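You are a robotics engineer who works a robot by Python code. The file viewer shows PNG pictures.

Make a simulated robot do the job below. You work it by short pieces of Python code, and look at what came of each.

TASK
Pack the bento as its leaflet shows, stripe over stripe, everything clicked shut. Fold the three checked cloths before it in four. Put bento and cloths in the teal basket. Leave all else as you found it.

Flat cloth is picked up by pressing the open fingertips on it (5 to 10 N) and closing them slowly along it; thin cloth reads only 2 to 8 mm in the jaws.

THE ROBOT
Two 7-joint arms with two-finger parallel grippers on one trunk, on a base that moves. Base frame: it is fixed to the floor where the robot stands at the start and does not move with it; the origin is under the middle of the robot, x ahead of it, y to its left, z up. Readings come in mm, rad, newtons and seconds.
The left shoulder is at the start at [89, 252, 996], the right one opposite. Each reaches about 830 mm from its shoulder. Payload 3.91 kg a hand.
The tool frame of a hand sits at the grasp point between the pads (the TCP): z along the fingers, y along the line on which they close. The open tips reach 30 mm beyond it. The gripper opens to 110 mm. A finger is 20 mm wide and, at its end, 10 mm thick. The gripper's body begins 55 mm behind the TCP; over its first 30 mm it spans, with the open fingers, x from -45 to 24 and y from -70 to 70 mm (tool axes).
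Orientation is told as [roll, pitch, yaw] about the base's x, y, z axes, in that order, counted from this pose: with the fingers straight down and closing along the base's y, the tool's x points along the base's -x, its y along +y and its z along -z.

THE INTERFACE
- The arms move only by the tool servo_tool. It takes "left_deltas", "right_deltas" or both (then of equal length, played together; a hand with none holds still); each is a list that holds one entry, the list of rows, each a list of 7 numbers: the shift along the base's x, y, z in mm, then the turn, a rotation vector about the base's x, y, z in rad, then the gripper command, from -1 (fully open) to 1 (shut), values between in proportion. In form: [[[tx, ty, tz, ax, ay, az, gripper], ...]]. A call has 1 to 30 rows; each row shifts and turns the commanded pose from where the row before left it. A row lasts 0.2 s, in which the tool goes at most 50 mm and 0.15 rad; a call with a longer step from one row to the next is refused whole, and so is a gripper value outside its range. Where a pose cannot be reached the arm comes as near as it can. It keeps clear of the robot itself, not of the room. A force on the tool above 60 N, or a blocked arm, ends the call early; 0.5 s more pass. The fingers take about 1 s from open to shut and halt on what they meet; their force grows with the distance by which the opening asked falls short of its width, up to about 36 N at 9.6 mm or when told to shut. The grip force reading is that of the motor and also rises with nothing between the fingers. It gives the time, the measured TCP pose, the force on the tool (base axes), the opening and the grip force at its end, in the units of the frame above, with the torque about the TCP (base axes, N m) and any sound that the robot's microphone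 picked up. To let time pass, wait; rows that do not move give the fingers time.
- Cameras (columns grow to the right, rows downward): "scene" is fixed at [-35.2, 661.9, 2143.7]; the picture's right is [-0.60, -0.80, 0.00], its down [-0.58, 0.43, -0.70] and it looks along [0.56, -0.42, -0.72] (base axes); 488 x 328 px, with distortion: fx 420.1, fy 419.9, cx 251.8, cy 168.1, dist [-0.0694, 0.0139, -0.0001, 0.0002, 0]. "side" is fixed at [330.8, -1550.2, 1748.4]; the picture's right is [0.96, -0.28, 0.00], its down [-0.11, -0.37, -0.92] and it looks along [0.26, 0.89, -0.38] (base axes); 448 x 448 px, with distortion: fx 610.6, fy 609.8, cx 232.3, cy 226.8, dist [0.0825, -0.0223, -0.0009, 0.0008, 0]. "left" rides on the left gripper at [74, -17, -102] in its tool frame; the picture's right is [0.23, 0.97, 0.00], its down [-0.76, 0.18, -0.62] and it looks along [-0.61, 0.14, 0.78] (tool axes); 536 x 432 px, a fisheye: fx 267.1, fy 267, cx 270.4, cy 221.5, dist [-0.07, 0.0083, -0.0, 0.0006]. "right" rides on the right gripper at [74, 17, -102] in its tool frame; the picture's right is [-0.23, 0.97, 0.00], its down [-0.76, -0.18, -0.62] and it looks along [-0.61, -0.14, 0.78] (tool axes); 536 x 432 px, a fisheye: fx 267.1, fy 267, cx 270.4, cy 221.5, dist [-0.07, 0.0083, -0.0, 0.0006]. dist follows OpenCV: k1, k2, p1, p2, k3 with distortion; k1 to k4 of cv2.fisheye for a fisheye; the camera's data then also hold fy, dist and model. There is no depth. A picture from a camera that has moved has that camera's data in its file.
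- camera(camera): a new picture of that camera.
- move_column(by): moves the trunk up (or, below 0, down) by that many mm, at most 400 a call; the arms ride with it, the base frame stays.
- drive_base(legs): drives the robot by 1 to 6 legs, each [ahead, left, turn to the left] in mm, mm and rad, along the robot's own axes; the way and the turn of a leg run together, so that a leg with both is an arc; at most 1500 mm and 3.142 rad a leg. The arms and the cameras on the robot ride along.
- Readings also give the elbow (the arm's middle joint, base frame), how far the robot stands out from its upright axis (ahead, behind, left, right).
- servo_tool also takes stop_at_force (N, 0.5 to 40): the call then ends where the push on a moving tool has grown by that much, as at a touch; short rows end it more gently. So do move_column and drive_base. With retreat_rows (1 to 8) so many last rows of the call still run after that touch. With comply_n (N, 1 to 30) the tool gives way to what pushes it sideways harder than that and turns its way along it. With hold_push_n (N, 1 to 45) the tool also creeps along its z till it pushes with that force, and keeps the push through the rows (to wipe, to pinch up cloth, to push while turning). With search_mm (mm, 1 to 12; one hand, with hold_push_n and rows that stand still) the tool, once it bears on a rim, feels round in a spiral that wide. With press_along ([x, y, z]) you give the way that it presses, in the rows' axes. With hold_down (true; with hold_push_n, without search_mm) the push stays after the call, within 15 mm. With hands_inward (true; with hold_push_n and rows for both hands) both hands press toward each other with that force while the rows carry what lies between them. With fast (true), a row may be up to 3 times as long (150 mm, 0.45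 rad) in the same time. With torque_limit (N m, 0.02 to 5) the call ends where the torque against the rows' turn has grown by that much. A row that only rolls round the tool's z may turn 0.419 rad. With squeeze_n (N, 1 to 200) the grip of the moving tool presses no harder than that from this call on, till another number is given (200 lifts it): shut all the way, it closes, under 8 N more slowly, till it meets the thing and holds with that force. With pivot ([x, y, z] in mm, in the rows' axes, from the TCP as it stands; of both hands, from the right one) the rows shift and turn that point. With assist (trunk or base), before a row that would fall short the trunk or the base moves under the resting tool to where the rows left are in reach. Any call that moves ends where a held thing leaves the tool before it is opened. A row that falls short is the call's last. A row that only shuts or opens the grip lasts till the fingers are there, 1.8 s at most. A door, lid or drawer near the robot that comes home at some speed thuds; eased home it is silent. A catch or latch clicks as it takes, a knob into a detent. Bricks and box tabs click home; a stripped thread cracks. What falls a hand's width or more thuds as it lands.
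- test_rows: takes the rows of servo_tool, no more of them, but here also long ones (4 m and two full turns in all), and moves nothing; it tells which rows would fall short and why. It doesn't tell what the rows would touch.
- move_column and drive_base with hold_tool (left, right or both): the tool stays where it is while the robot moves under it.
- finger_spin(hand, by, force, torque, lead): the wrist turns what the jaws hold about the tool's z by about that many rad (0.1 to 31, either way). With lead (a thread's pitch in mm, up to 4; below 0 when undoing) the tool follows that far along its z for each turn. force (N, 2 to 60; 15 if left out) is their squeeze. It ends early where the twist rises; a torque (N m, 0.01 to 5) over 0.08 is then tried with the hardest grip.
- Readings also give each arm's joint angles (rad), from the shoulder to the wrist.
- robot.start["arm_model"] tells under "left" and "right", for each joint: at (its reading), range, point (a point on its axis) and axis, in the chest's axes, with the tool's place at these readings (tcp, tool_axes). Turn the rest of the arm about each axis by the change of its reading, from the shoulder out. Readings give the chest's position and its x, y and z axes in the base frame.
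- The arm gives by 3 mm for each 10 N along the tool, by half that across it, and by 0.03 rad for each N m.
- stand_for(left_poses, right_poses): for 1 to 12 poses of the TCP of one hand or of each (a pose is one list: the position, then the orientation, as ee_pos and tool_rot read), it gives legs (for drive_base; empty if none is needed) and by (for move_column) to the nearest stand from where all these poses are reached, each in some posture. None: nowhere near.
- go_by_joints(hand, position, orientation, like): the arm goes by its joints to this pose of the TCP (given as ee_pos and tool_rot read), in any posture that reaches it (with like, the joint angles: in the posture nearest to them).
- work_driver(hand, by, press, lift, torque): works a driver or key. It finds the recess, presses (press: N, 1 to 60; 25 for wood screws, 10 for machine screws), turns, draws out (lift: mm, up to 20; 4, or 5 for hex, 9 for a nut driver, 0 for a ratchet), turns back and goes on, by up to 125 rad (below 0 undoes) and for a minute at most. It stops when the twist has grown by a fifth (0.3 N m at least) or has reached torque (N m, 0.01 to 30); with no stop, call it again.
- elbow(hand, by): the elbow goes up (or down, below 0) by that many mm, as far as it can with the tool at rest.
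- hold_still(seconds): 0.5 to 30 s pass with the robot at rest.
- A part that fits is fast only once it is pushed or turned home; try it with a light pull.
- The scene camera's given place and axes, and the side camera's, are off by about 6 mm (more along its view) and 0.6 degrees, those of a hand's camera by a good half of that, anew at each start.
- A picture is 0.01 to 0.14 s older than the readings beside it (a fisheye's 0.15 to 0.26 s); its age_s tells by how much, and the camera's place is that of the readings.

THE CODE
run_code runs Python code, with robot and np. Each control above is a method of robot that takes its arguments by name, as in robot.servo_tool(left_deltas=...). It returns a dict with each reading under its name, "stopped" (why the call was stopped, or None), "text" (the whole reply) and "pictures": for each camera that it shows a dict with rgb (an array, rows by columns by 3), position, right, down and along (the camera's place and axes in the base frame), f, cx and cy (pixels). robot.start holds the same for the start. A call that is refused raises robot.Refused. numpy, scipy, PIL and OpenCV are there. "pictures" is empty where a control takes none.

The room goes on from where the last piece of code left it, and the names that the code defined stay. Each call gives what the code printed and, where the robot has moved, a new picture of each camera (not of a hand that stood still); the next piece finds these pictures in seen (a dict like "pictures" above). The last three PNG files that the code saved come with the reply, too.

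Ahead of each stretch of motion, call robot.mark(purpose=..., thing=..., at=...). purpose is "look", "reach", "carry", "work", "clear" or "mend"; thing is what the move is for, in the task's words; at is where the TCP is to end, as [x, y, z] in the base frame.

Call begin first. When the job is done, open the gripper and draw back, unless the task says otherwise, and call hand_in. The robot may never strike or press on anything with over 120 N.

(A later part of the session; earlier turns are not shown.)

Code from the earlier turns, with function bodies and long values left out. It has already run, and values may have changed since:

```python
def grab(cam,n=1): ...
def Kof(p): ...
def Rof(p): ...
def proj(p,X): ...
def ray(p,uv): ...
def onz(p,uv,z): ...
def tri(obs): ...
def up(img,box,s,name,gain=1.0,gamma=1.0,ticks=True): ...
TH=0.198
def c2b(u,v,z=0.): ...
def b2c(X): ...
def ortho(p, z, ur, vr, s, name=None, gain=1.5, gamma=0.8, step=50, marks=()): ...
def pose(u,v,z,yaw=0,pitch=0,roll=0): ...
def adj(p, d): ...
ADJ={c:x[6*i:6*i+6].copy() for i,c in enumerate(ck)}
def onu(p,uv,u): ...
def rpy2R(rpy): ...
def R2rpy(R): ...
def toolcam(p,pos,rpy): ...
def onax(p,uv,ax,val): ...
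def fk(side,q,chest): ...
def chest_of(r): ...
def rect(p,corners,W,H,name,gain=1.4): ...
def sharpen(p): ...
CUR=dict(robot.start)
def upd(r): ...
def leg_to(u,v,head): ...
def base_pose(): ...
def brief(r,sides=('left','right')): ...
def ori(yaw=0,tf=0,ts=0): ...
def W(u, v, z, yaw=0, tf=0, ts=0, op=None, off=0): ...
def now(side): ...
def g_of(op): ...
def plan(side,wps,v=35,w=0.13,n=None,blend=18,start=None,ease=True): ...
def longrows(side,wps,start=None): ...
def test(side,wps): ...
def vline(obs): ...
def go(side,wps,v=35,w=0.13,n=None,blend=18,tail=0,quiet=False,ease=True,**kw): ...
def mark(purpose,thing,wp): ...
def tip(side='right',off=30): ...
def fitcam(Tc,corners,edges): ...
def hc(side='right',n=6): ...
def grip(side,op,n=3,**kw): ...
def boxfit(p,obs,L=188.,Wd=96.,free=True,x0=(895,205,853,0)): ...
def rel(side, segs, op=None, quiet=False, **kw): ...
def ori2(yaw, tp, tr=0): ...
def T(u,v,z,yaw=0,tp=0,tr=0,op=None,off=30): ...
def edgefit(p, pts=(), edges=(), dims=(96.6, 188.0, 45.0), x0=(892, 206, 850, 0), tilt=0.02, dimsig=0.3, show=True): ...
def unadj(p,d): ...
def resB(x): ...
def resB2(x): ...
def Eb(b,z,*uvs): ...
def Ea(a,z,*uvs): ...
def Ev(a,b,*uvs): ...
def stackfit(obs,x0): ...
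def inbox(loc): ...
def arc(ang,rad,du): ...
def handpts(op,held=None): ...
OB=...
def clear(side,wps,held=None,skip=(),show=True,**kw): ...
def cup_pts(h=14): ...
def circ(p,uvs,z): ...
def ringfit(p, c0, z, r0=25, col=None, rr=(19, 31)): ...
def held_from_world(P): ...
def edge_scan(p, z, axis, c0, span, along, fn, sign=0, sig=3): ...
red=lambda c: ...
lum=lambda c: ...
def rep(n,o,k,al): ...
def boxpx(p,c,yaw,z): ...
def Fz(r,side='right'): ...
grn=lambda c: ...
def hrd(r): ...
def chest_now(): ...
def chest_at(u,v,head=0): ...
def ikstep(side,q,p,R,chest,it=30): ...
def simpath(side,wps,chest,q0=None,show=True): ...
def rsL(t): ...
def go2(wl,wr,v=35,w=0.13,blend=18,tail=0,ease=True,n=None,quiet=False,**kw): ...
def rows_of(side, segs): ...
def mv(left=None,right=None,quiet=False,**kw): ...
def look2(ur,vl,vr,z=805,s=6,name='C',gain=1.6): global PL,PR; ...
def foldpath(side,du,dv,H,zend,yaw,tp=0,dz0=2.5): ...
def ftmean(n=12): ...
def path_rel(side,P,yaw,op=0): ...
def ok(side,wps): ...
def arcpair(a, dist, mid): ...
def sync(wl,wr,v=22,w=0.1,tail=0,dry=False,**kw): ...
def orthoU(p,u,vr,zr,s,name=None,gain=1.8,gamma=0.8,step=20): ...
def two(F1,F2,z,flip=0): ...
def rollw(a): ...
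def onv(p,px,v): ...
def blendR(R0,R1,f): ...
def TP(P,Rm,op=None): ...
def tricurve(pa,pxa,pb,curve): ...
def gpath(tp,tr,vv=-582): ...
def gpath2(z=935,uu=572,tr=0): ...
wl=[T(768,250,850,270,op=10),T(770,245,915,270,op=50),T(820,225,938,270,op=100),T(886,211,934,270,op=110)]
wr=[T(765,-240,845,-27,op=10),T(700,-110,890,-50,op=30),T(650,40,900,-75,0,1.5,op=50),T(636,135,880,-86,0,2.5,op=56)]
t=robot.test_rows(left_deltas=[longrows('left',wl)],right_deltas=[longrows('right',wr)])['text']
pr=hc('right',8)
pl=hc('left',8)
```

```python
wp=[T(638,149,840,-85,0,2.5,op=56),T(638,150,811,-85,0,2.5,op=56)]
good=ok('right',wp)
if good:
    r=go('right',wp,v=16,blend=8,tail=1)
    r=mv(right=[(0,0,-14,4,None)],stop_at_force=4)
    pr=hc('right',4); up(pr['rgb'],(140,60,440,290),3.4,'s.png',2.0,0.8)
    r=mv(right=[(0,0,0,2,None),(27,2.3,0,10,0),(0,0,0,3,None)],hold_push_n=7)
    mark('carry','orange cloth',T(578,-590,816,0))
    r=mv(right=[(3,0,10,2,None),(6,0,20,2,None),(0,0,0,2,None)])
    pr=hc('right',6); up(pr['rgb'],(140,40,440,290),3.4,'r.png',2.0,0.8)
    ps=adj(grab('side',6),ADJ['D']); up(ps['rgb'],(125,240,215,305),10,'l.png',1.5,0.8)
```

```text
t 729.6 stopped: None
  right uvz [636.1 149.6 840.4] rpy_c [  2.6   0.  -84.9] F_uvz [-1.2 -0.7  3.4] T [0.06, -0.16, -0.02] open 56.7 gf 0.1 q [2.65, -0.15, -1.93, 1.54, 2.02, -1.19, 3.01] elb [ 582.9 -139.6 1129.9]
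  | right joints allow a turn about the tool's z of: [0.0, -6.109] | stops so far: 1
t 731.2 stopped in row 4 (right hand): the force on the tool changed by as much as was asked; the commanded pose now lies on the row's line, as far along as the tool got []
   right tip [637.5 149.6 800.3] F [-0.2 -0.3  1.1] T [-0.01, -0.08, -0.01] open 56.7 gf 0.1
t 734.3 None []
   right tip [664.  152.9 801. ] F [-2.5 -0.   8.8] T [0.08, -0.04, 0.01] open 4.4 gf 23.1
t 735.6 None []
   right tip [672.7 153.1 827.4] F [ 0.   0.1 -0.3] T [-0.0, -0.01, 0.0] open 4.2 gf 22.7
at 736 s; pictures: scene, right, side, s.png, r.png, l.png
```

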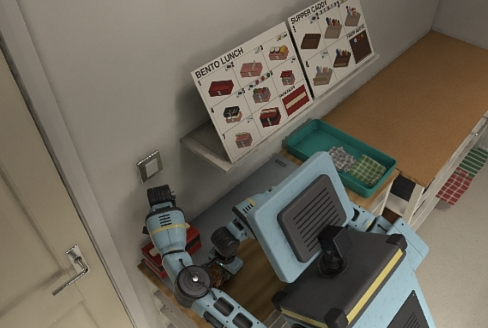

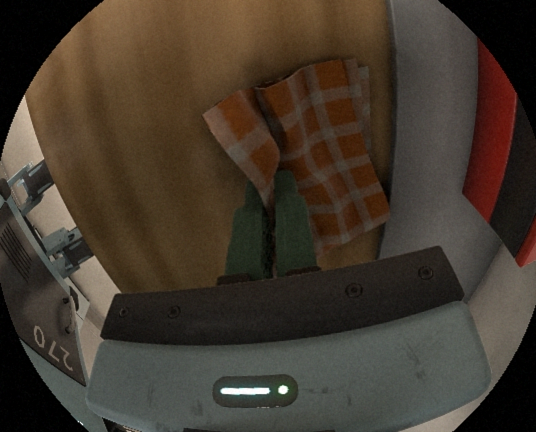

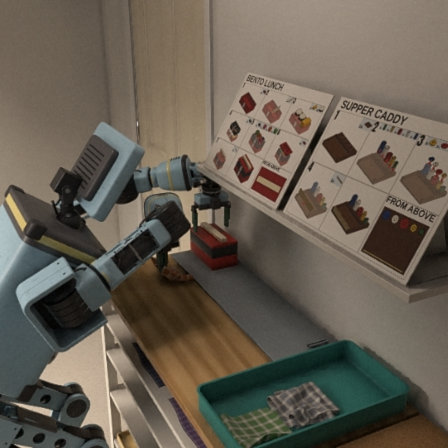

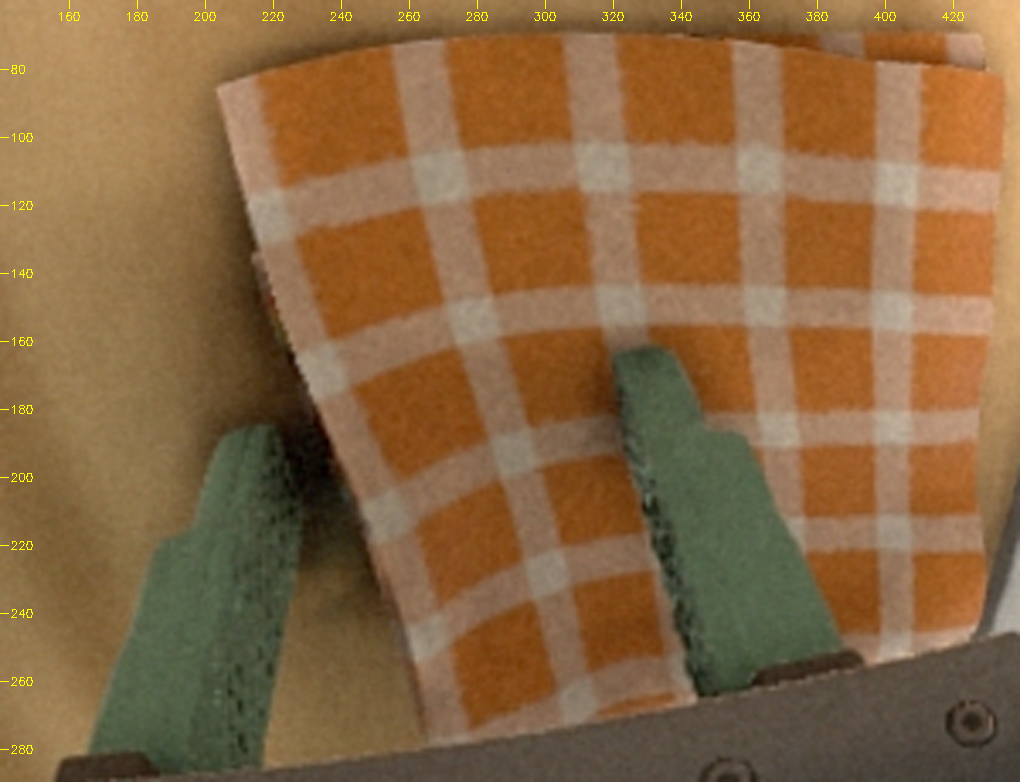

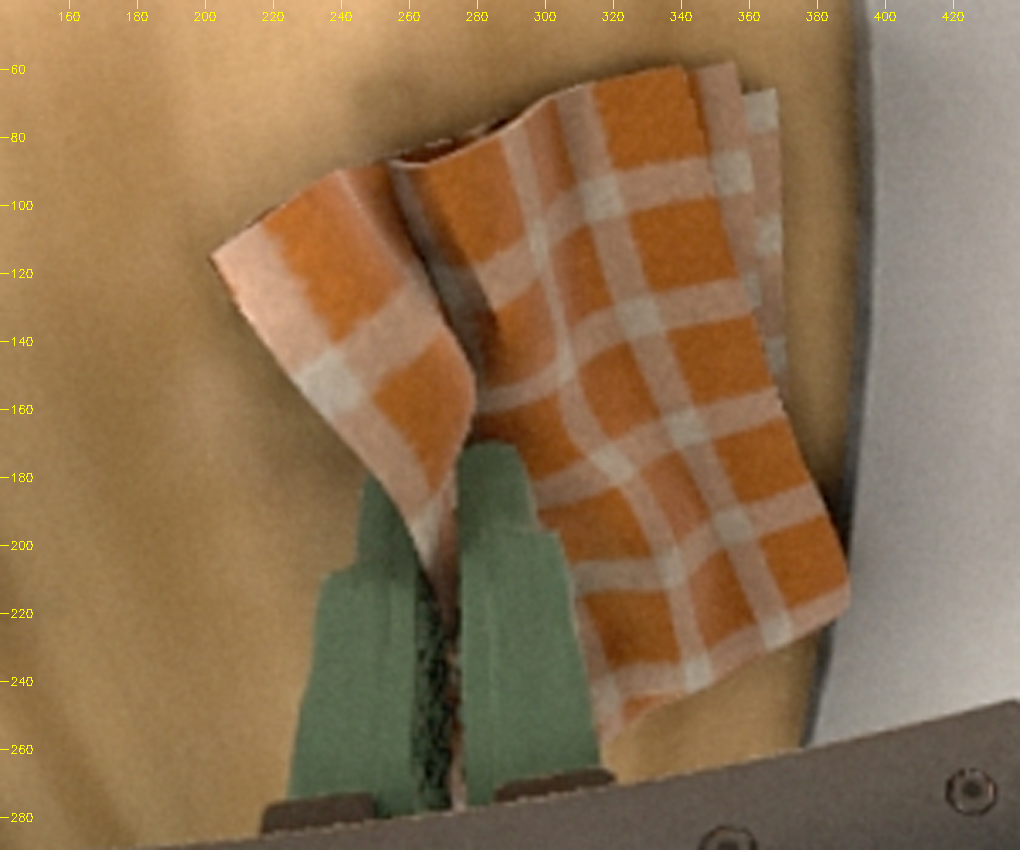

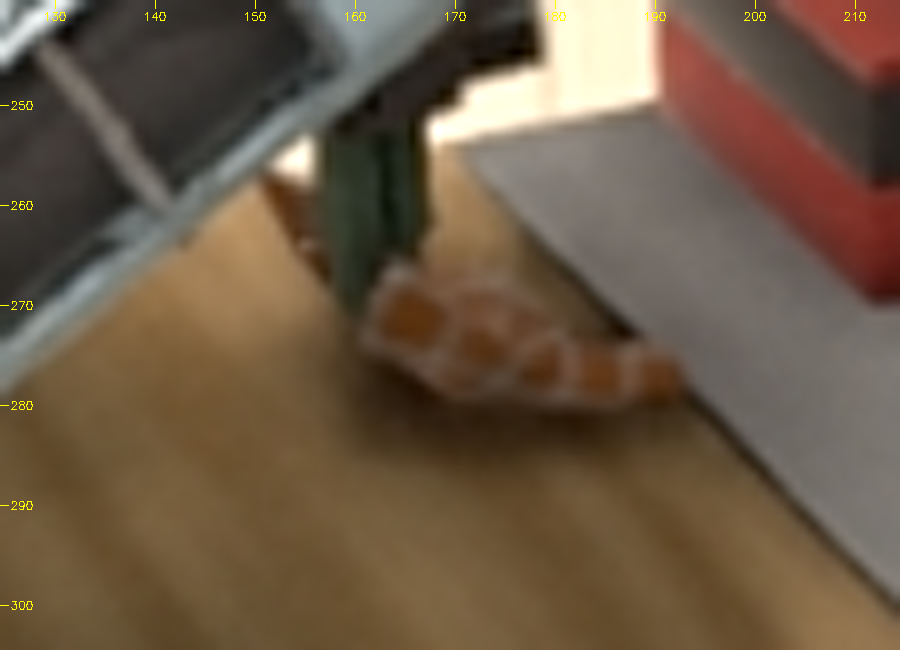

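```python
uu=578
wp=[T(690,148,875,-84),T(680,90,915,-70),T(640,-100,920,-40),T(uu+15,-330,920,-12),T(uu,-470,915,0),T(uu,-528,903,0),T(uu,-561,873,0),T(uu,-583,843,0),T(uu,-595,819,0)]
good=ok('right',wp); c=clear('right',wp,skip=('counter','orangeC'))
if good and c>10:
    mark('carry','orange cloth',wp[-1])
    r=go('right',wp,v=25,w=0.11,blend=18,tail=3)
    print(tip('right'))
    pr=hc('right',6); ps=adj(grab('side',6),ADJ['D'])
    up(pr['rgb'],(100,20,500,290),2.6,'r.png',2.2,0.8)
    up(ps['rgb'],(190,350,350,448),6,'s.png',1.5,0.8)
```

```text
clearance {}
t 744.1 stopped: None
  right uvz [ 579.  -595.5  849.3] rpy_c [-0.1 -0.2  0.1] F_uvz [ 2.   0.7 -3.7] T [-0.07, 0.25, -0.03] open 4.2 gf 21.9 q [2.45, 1.69, -1.66, 1.64, 1.55, -1.72, -0.05] elb [ 276.3 -550.1  990.9]
  | right joints allow a turn about the tool's z of: [2.967, -2.967] | stops so far: 1
[ 579.1 -595.6  819.3]
at 744 s; pictures: scene, right, side, r.png, s.png
```

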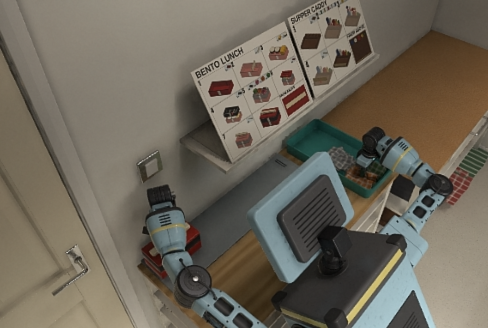

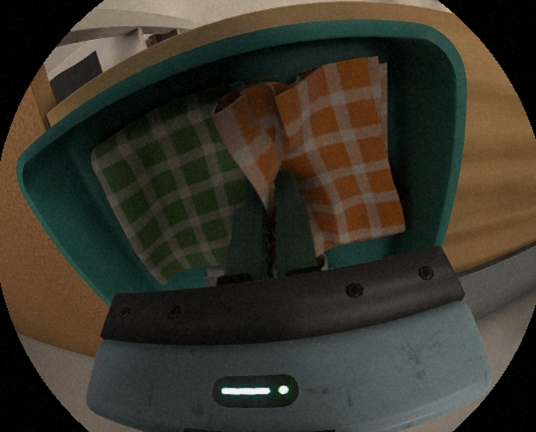

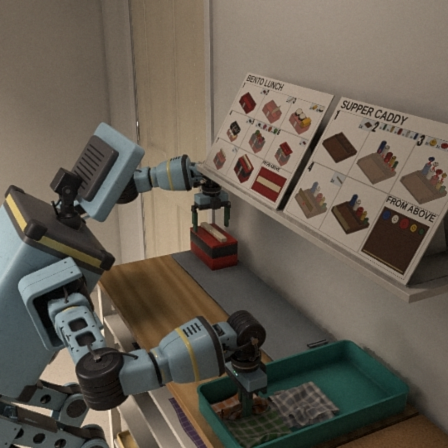

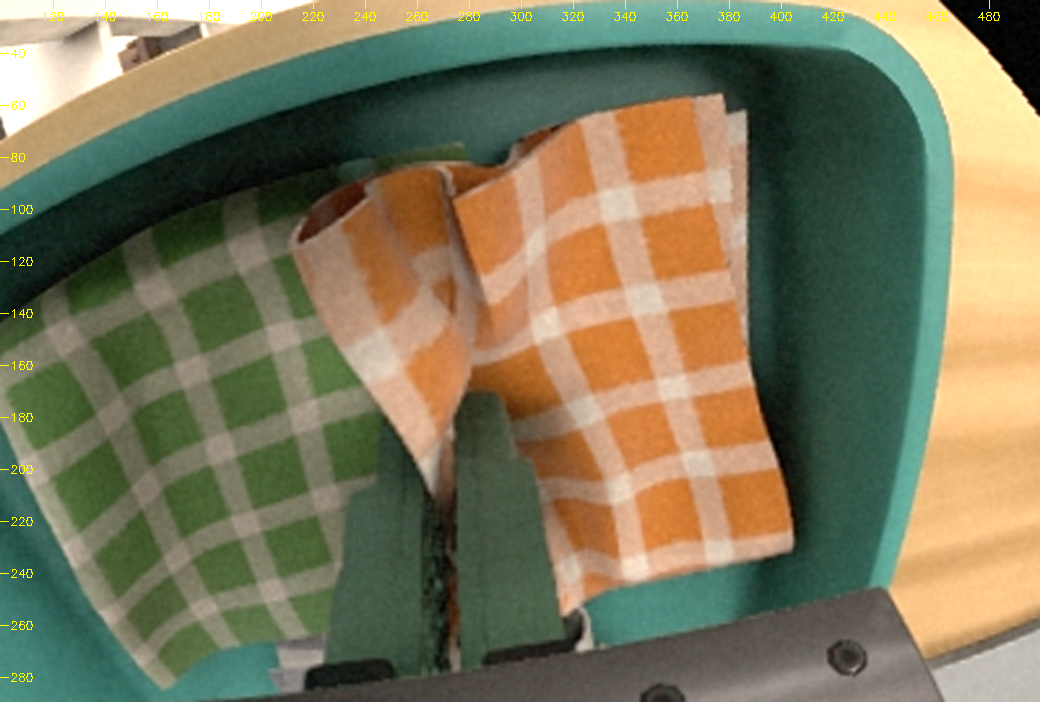

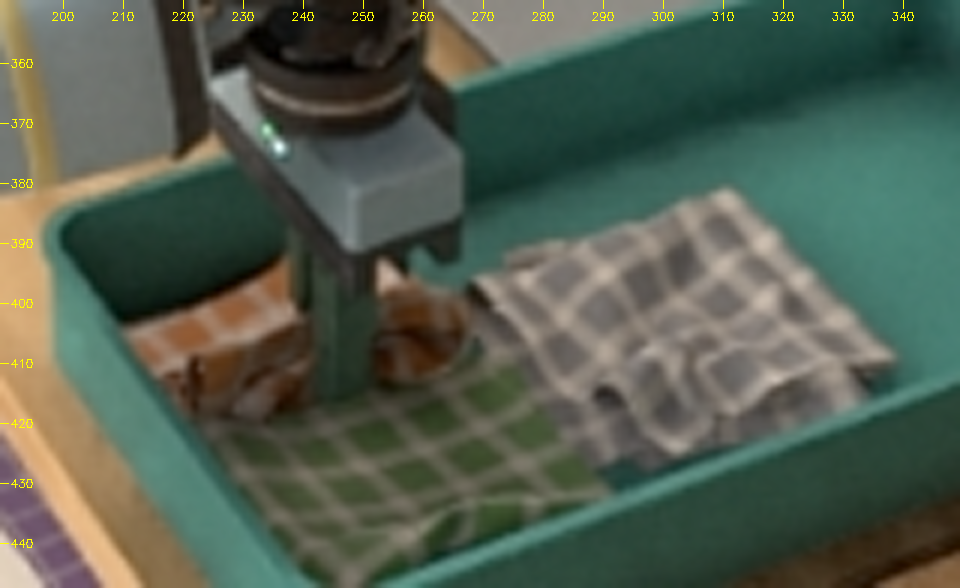

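```python
mark('clear','orange cloth',T(625,-590,905,0))
r=mv(right=[(0,-27,-1,5,50),(0,0,0,1,None)])
wp=[T(579,-628,842,0,op=54),T(590,-622,882,0,op=56),T(630,-595,903,0,op=60)]
good=ok('right',wp)
if good:
    r=go('right',wp,v=16,blend=10,tail=3)
    pr=hc('right',8); ps=adj(grab('side',6),ADJ['D'])
    ortho(pr,808,(480,740),(-750,-490),3.5,'r.png',2.0,0.8,step=20)
    up(ps['rgb'],(190,350,350,448),6,'s.png',1.5,0.8)
```

```text
t 745.5 None []
   right tip [ 579.6 -622.1  817.9] F [ 1.6  1.  -4.9] T [-0.1, 0.26, 0.01] open 50.2 gf 0.1
t 748.0 stopped: None
  right uvz [ 629.5 -594.7  932.8] rpy_c [ 0.1 -0.2 -0.1] F_uvz [ 1.7  0.8 -4.9] T [-0.08, 0.25, 0.02] open 59.3 gf 0.0 q [2.47, 1.48, -1.48, 1.42, 1.54, -1.93, -0.07] elb [ 343.6 -545.  1015.1]
  | right joints allow a turn about the tool's z of: [2.967, -2.793] | stops so far: 1
at 748 s; pictures: scene, right, side, r.png, s.png
```

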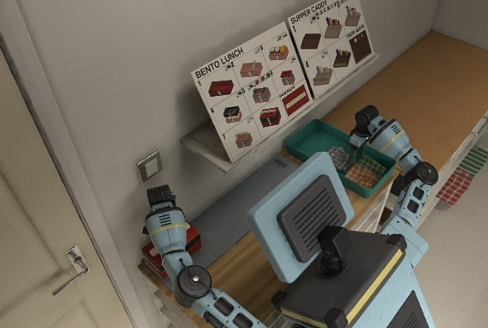

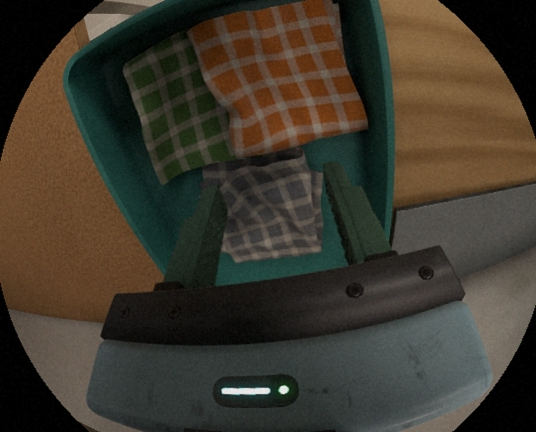

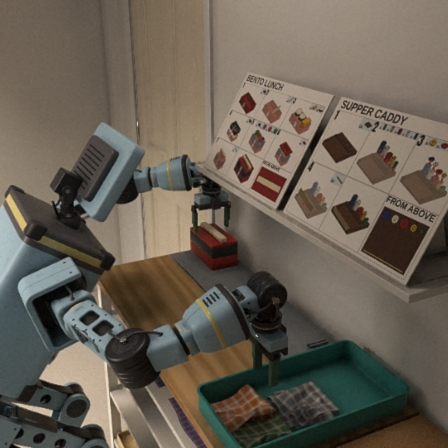

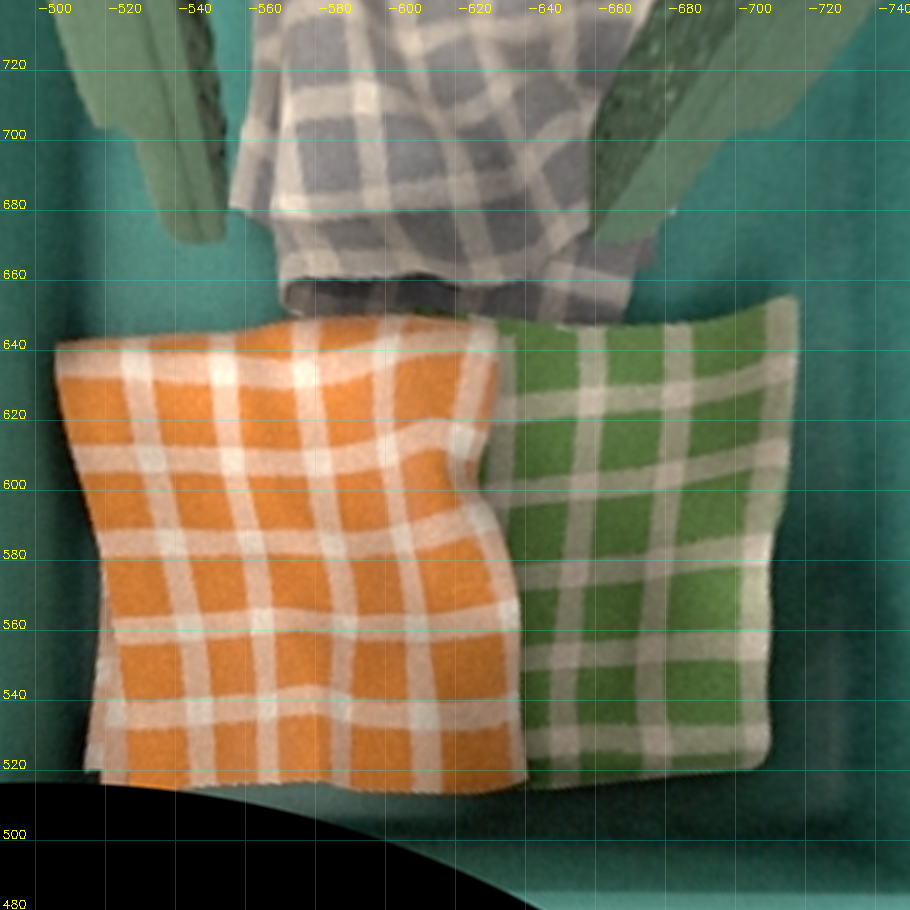

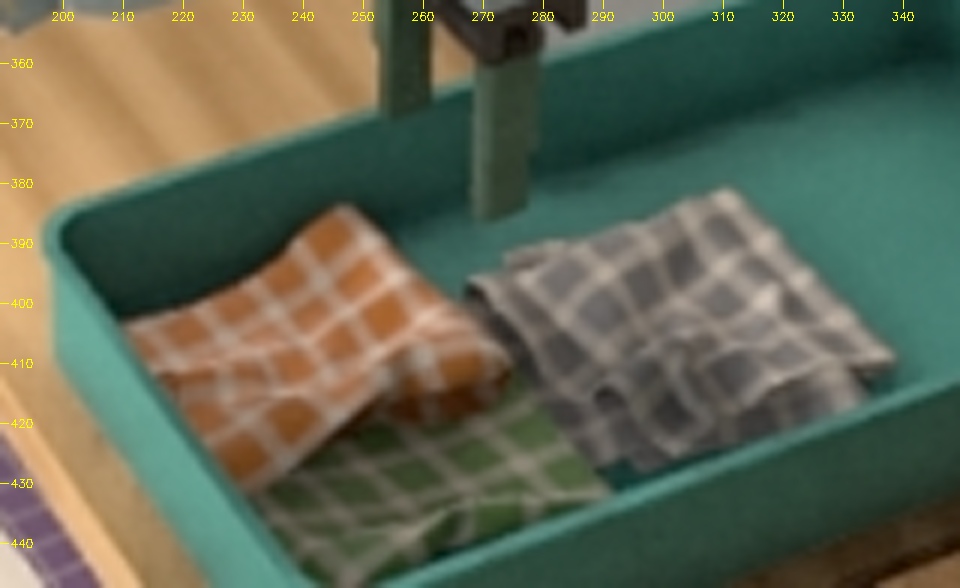

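```python
pc=adj(grab('scene',10),ADJ['S']); ps=adj(grab('side',6),ADJ['D'])
up(pc['rgb'],(340,90,488,300),5,'s.png',1.4,0.8)
up(pr['rgb'],(0,0,300,160),3.5,'r.png',1.0,1.0)
print(CUR['stands out'])
for v in (-400,-700,-1000,-1300):
    print(v,proj(pc,c2b(481,v,803)).round(),proj(pc,c2b(481,v,0)).round(),proj(pc,c2b(430,v,0)).round())
up(ps['rgb'],(0,250,260,448),4,'l.png',1.3,0.8)
```

```text
[750.0, 320.0, 370.0, 690.0]
-400 [[357. 216.]] [[330. 308.]] [[338. 314.]]
-700 [[393. 176.]] [[360. 271.]] [[367. 277.]]
-1000 [[423. 142.]] [[386. 239.]] [[393. 244.]]
-1300 [[448. 113.]] [[408. 210.]] [[415. 214.]]
at 748 s; pictures: s.png, r.png, l.png
```

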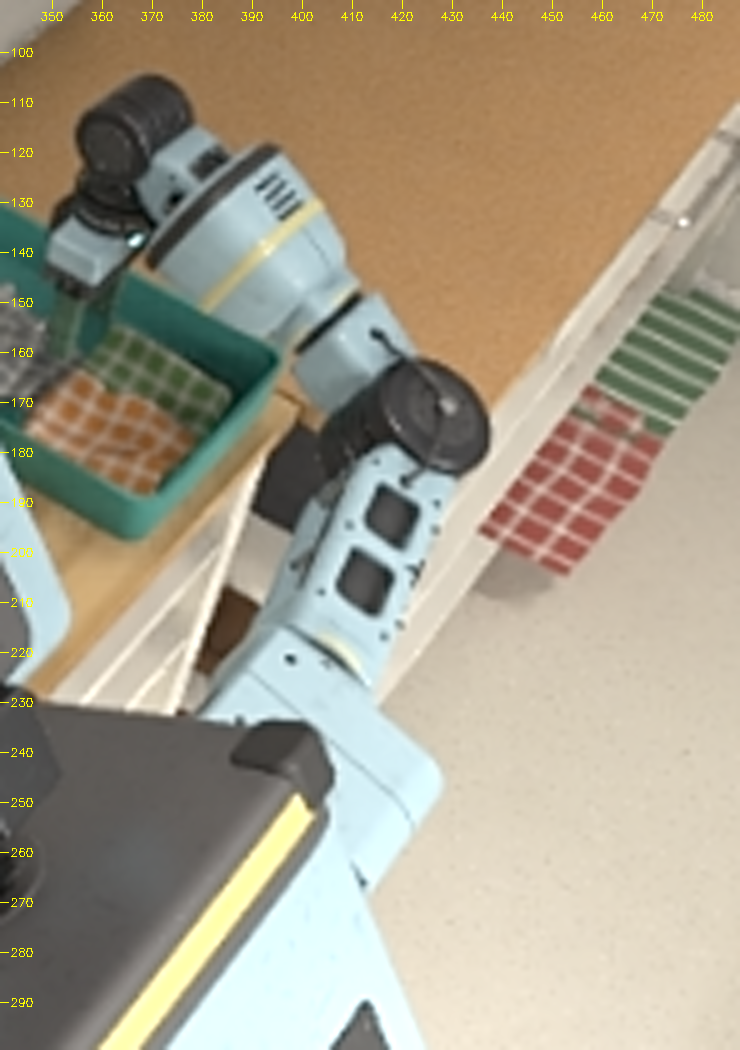

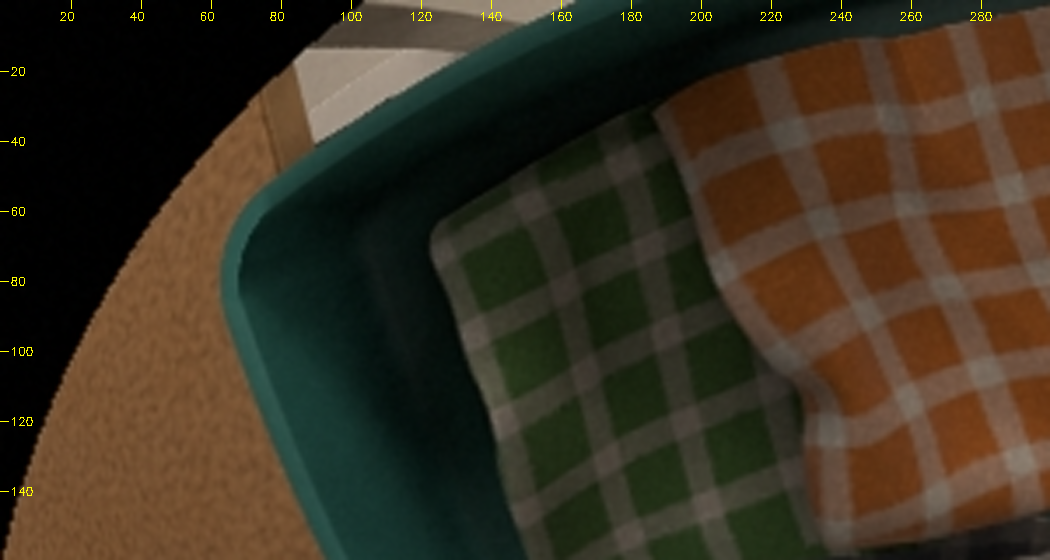

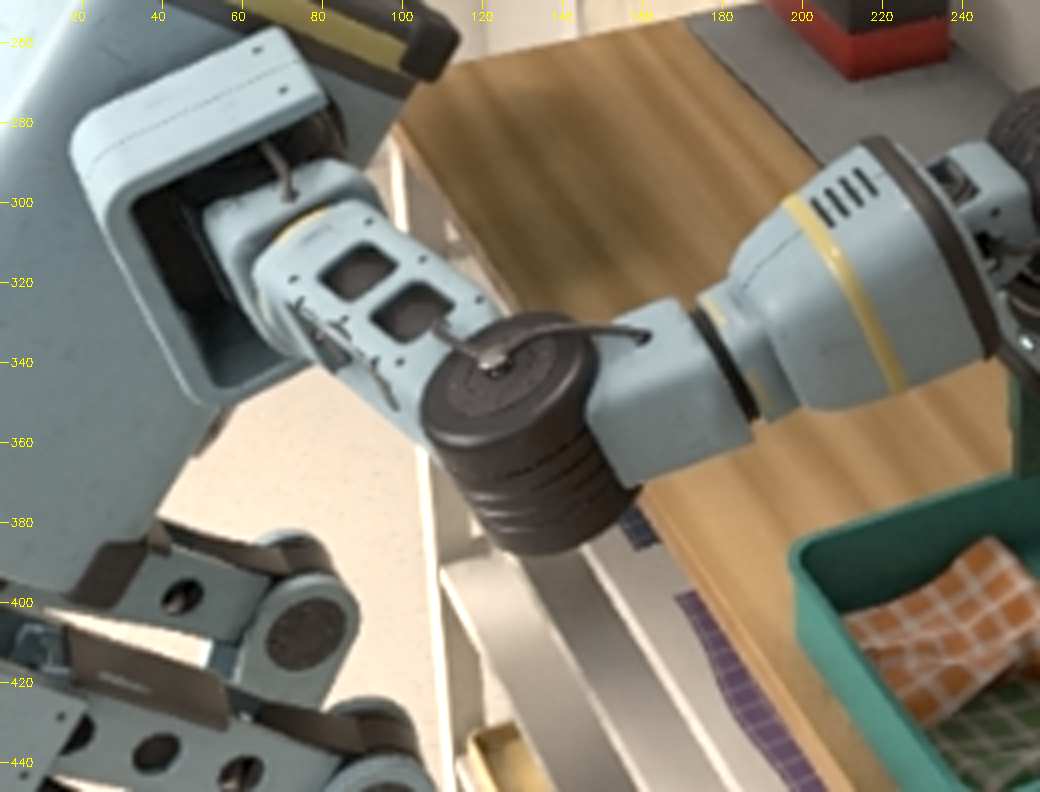

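```python
for px in [(439,171),(460,143),(487,110),(399,170),(392,168)]:
    print(px,[b2c(onz(pc,px,z))[0].round() for z in (760,800,840)])
for px in [(435,196),(453,205),(416,230),(475,147)]:
    print('floor',px,b2c(onz(pc,px,0))[0].round(), b2c(onz(pc,px,300))[0].round())
ortho(pc,800,(100,1000),(-1500,-200),0.8,'s.png',1.3,0.8,step=100)
ortho(pc,0,(-200,700),(-2000,-300),0.6,'r.png',1.3,0.8,step=100)
print([k for k in robot.start.keys()])
print(robot.start.get('stands out'), robot.start['text'][:1500])
```

```text
(439, 171) [array([ 346., -915.,  760.]), array([ 338., -870.,  800.]), array([ 331., -824.,  840.])]
(460, 143) [array([  348., -1171.,   760.]), array([  341., -1118.,   800.]), array([  334., -1066.,   840.])]
(487, 110) [array([  342., -1537.,   760.]), array([  335., -1473.,   800.]), array([  328., -1410.,   840.])]
(399, 170) [array([ 489., -797.,  760.]), array([ 478., -755.,  800.]), array([ 467., -713.,  840.])]
(392, 168) [array([ 520., -787.,  760.]), array([ 508., -745.,  800.]), array([ 496., -703.,  840.])]
floor (435, 196) [  401. -1536.     0.] [  358. -1229.   300.]
floor (453, 205) [  274. -1542.     0.] [  250. -1234.   300.]
floor (416, 230) [  369. -1189.     0.] [ 331. -930.  300.]
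floor (475, 147) [  379. -2211.     0.] [  340. -1809.   300.]
['stopped', 'text', 'time_s', 'left_ee_pos', 'left_tool_rot', 'left_force', 'left_ft_torque', 'left_opening', 'left_grip_force', 'left_joint angles', 'left_elbow', 'right_ee_pos', 'right_tool_rot', 'right_force', 'right_ft_torque', 'right_opening', 'right_grip_force', 'right_joint angles', 'right_elbow', 'trunk travel left (down, up)', 'robot x, y, heading', 'stands out', 'chest position', 'chest axes', 'pictures', 'arm_model']
[480.0, 320.0, 510.0, 490.0] time_s: 0.0
left_ee_pos: [436.3, 179.6, 1040.8]
left_tool_rot: [-0.007, -0.007, 0.0]
left_force: [0.0, 0.0, 0.0]
left_ft_torque: [0.0, 0.0, 0.0]
left_opening: 110.0
left_grip_force: 0.2
left_joint angles: [2.496, 0.682, -1.189, 1.887, -1.141, 2.009, -1.794]
left_elbow: [349.0, 440.1, 1087.1]
right_ee_pos: [337.9, -142.2, 1034.3]
right_tool_rot: [-0.005, -0.005, -0.003]
right_force: [0.0, 0.0, 0.0]
right_ft_torque: [0.0, 0.0, 0.0]
right_opening: 110.0
right_grip_force: 0.1
right_joint angles: [2.428, 0.572, -0.988, 2.161, 2.169, -2.016, 1.787]
right_elbow: [369.8, -410.8, 1078.0]
trunk travel left (down, up): [-255.0, 260.0]
robot x, y, heading: [0.6, 3.5, -0.002]
stands out: [480.0, 320.0, 510.0, 490.0]
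chest position: [72.4, 0.1, 1007.5]
chest axes: [[0.8094, 0.0, -0.5873], [0.0, 1.0, 0.0], [0.5873, 0.0, 0.8094]]
at 748 s; pictures: s.png, r.png
```

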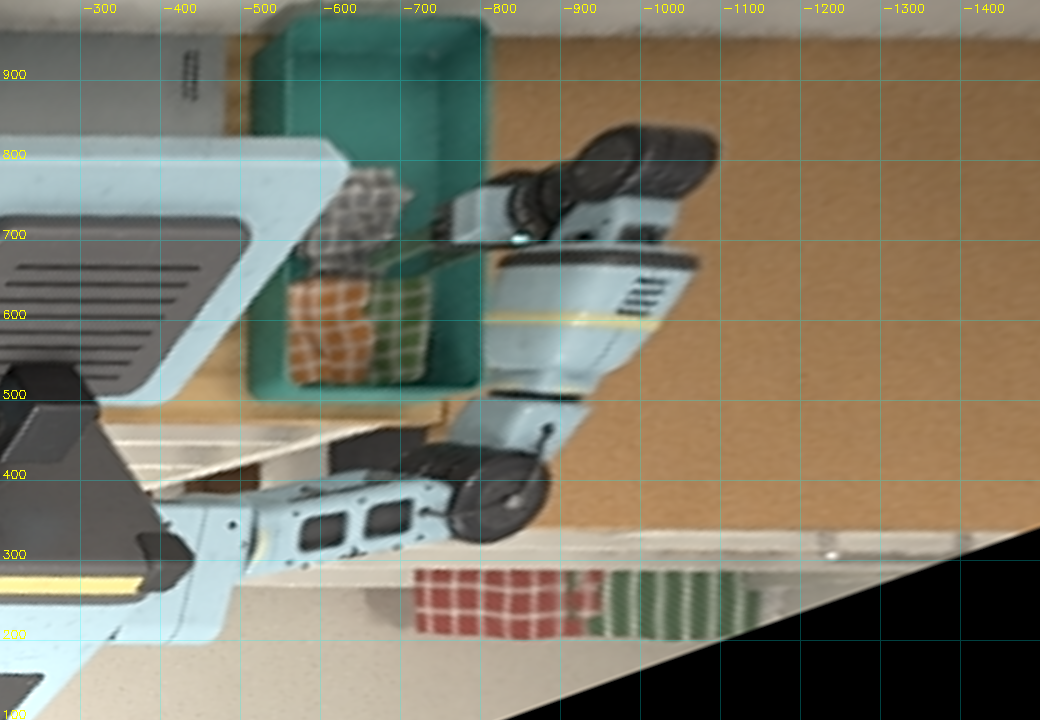

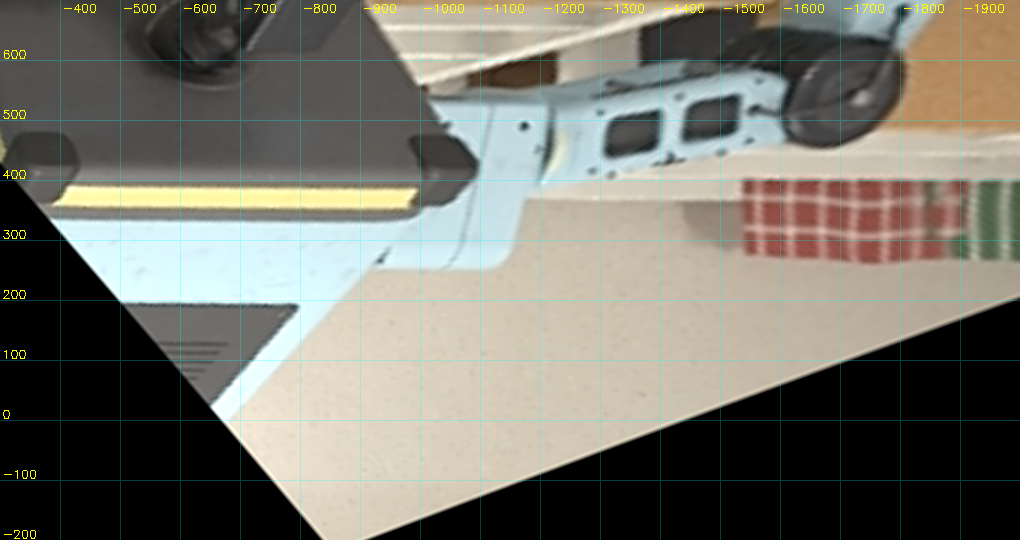

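```python
def onu(p,px,u):
    d=ray(p,px)[0]; o=np.array(p['position']); dc=b2c(d*1000)/1000; oc=b2c(o); t=(u-oc[0])/dc[0]; return np.round(oc+dc*t,1)
for px in [(118,100),(125,100),(133,100),(198,100),(208,100)]: print(px,onu(ps,px,973))
up(ps['rgb'],(0,0,260,300),3.3,'s.png',1.5,0.8)
pl=hc('left',6); up(pl['rgb'],(0,0,536,300),2,'l.png',1.3,0.8)
pc_=pc; up(pc['rgb'],(0,100,260,328),4,'r.png',1.4,0.8)
for vb in (300,360,420):
    print('=== stand',vb); ch=chest_at(200,vb); dv=vb-35
    simpath('right',[T(630,-595+dv,903,0),T(780,100,935,70),T(888,205,925,90),T(888,205,835,90),T(888,205,900,90),T(760,150,905,90)],ch)
for vb in (-340,-400):
    print('=== stand',vb); ch=chest_at(200,vb)
    simpath('right',[T(760,vb-200,900,90),T(868,-618,900,90),T(868,-618,826,90),T(868,-618,905,90)],ch,q0=[2.3,0.6,-1.4,1.4,1.6,-1.9,-0.7])
    simpath('left',[T(650,vb+100,930,180),T(690,-600,880,180),T(690,-650,810,180)],ch,q0=[2.47,0.34,-1.56,1.46,-1.32,1.7,1.15])
```

```text
(118, 100) [ 973.  1468.7 1155.5]
(125, 100) [ 973.  1355.  1174.7]
(133, 100) [ 973.  1233.4 1195.3]
(198, 100) [ 973.   491.4 1320.4]
(208, 100) [ 973.   405.5 1334.8]
=== stand 300
r [ 630. -330.  903.] [ 2.5  1.5 -1.5  1.4  1.5 -1.9 -0.1] err 0.0 elb [ 346. -279. 1015.]
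r [780. 100. 935.] [ 2.5  0.6 -1.5  1.4  1.8 -1.8 -0.3] err 0.0 elb [ 571. -112. 1074.]
r [888. 205. 925.] [ 2.4 -0.  -1.6  0.5  1.7 -1.8 -1.1] err 0.0 elb [ 611.   87. 1076.]
r [888. 205. 835.] [ 2.3  0.1 -1.6  0.7  1.6 -1.6 -0.9] err 0.0 elb [ 621.   52. 1030.]
r [888. 205. 900.] [ 2.4  0.  -1.6  0.6  1.7 -1.8 -1. ] err 0.0 elb [ 616.   71. 1064.]
r [760. 150. 905.] [ 2.4  0.5 -1.5  1.6  1.8 -1.7 -0.5] err 0.0 elb [ 582.  -95. 1068.]
=== stand 360
r [ 630. -270.  903.] [ 2.5  1.5 -1.5  1.4  1.5 -1.9 -0.1] err 0.0 elb [ 346. -219. 1015.]
r [780. 100. 935.] [ 2.5  0.7 -1.5  1.5  1.7 -1.8 -0.4] err 0.0 elb [ 550.  -86. 1068.]
r [888. 205. 925.] [ 2.4  0.2 -1.6  0.7  1.7 -1.8 -1.1] err 0.0 elb [ 613.   84. 1075.]
r [888. 205. 835.] [ 2.3  0.2 -1.6  0.8  1.6 -1.6 -1. ] err 0.0 elb [ 618.   59. 1030.]
r [888. 205. 900.] [ 2.4  0.2 -1.6  0.7  1.7 -1.8 -1. ] err 0.0 elb [ 615.   74. 1063.]
r [760. 150. 905.] [ 2.4  0.7 -1.5  1.6  1.8 -1.8 -0.6] err 0.0 elb [ 559.  -76. 1063.]
=== stand 420
r [ 630. -210.  903.] [ 2.5  1.5 -1.5  1.4  1.5 -1.9 -0.1] err 0.0 elb [ 346. -159. 1015.]
r [780. 100. 935.] [ 2.5  0.8 -1.5  1.4  1.7 -1.9 -0.6] err 0.0 elb [ 529.  -54. 1062.]
r [888. 205. 925.] [ 2.4  0.3 -1.5  0.7  1.6 -1.8 -1.1] err 0.0 elb [ 607.  100. 1073.]
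r [888. 205. 835.] [ 2.3  0.4 -1.6  0.9  1.6 -1.6 -1. ] err 0.0 elb [ 609.   77. 1028.]
r [888. 205. 900.] [ 2.4  0.3 -1.6  0.8  1.7 -1.8 -1.1] err 0.0 elb [ 607.   91. 1061.]
r [760. 150. 905.] [ 2.4  0.8 -1.5  1.6  1.8 -1.8 -0.8] err 0.0 elb [ 534.  -49. 1057.]
=== stand -340
r [ 760. -540.  900.] [ 2.3  0.7 -1.4  1.6  1.7 -1.9 -0.6] err 0.0 elb [ 570. -767. 1033.]
r [ 868. -618.  900.] [ 2.4  0.5 -1.4  1.   1.6 -1.8 -1.1] err 0.0 elb [ 589. -728. 1046.]
r [ 868. -618.  826.] [ 2.2  0.6 -1.5  1.1  1.6 -1.7 -1.1] err 0.0 elb [ 587. -741. 1011.]
r [ 868. -618.  905.] [ 2.4  0.5 -1.5  1.   1.6 -1.8 -1.1] err 0.0 elb [ 589. -727. 1051.]
l [ 650. -240.  930.] [ 2.5  0.5 -1.5  1.9 -1.2  1.7  1.4] err 0.0 elb [ 571.   54. 1101.]
l [ 690. -600.  880.] [ 2.5 -0.4 -1.6  0.5 -1.3  1.7  1.1] err 171.0 elb [ 572. -243. 1072.]
l [ 690. -650.  810.] [ 2.3 -0.4 -1.6  0.3 -1.4  1.6  1.1] err 252.7 elb [ 581. -243. 1026.]
=== stand -400
r [ 760. -600.  900.] [ 2.3  0.7 -1.4  1.6  1.7 -1.9 -0.6] err 0.0 elb [ 570. -827. 1033.]
r [ 868. -618.  900.] [ 2.4  0.4 -1.4  1.   1.6 -1.8 -1. ] err 0.0 elb [ 602. -756. 1048.]
r [ 868. -618.  826.] [ 2.2  0.5 -1.5  1.1  1.6 -1.7 -1. ] err 0.0 elb [ 601. -769. 1012.]
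r [ 868. -618.  905.] [ 2.4  0.4 -1.5  1.   1.6 -1.8 -1. ] err 0.0 elb [ 601. -755. 1053.]
l [ 650. -300.  930.] [ 2.5  0.5 -1.5  1.9 -1.2  1.7  1.4] err 0.0 elb [ 571.   -6. 1101.]
l [ 690. -600.  880.] [ 2.5 -0.4 -1.6  0.8 -1.3  1.6  1.2] err 33.1 elb [ 572. -303. 1073.]
l [ 690. -650.  810.] [ 2.3 -0.4 -1.6  0.6 -1.4  1.6  1.2] err 138.2 elb [ 580. -303. 1028.]
at 748 s; pictures: s.png, l.png, r.png
```

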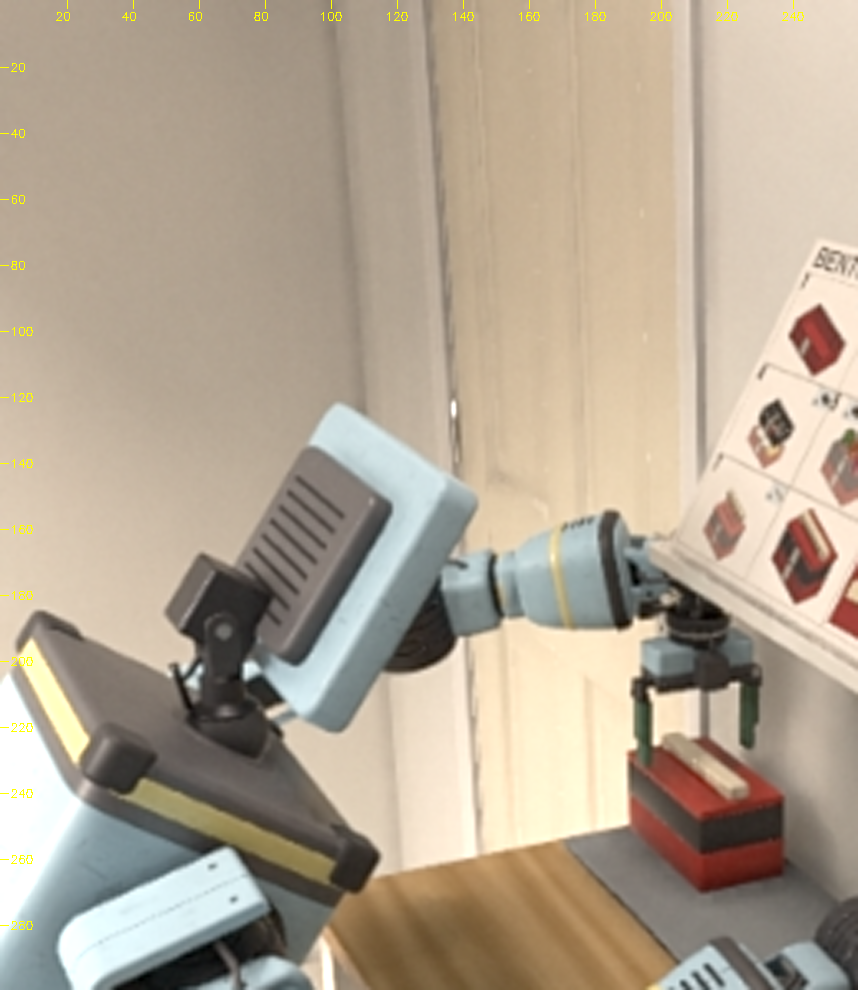

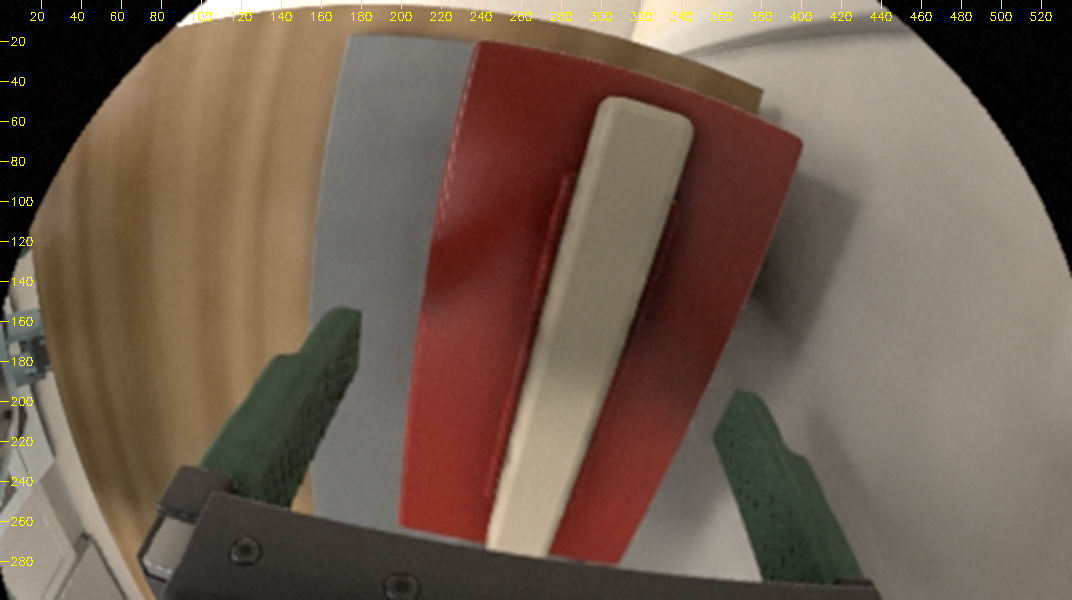

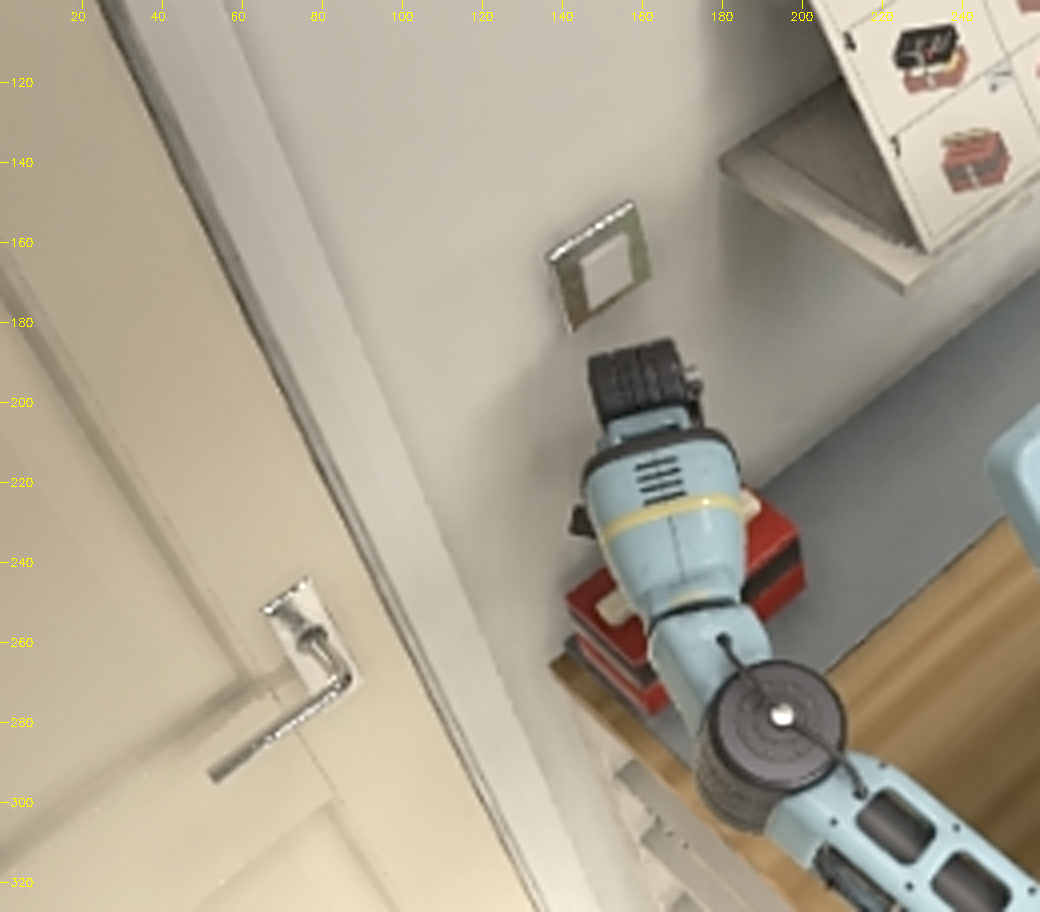

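```python
OB.pop('orangeC',None)
wl=[T(800,230,940,250,op=90),T(650,290,935,185,op=50)]
wr=[T(660,-380,912,35,op=80),T(670,-130,925,80,op=110)]
t=robot.test_rows(left_deltas=[longrows('left',wl)],right_deltas=[longrows('right',wr)])['text']; print(t)
c1=clear('left',wl,skip=('counter','mat')); c2=clear('right',wr,skip=('counter','mat'))
if 'every row' in t and min(c1,c2)>8:
    mark('reach','bento',T(888,205,836,90))
    r=sync(wl,wr,v=34,w=0.13)
    leg=leg_to(200,345,0); print(leg)
    r=upd(robot.drive_base(legs=[leg])); print(r['stopped'],b2c(np.array([*base_pose()[:2],0])),base_pose()[2]-TH,tip('left'),tip('right'))
    pl=hc('left',6); pr=hc('right',6)
    up(pl['rgb'],(0,0,536,300),2,'l.png',1.1,0.9)
    ortho(pl,0,(-200,700),(-100,900),1,'s.png',1.1,0.9,step=100)
```

```text
every row is in reach
clearance {'wall': 22.7, 'bento': 24.1, 'ribs': 12.5}
clearance {}
rows 17 tip distance 421.0 844.0
t 751.9 stopped: None
  left uvz [650.  290.3 965.5] rpy_c [   0.1    0.1 -175.3] F_uvz [-0.5  0.6  1. ] T [-0.09, -0.07, -0.01] open 51.7 gf 0.0 q [2.52, 0.96, -1.46, 2.01, -1.23, 1.82, 1.19] elb [ 493.1  541.4 1068.9]
  right uvz [ 670.  -130.1  955.1] rpy_c [-0.1  0.  79.9] F_uvz [ 3.5  1.2 -9.2] T [-0.11, 0.56, 0.03] open 108.4 gf 0.2 q [2.5, 0.69, -1.49, 1.91, 1.88, -1.75, -0.14] elb [ 547.6 -406.6 1082.1]
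  | left joints allow a turn about the tool's z of: [4.189, -1.92] | right joints allow a turn about the tool's z of: [3.316, -2.793] | stops so far: 1
  tips [650.1 290.3 935.5] [ 670.1 -130.1  925.1]
[-1.433302843901392, 310.0336351615557, 0.010000000000000009]
None [200.3 342.7   0. ] -0.0010000000000000009 [647.5 601.4 935.3] [669.5 180.9 925.2]
at 755 s; pictures: scene, right, left, side, l.png, s.png
```

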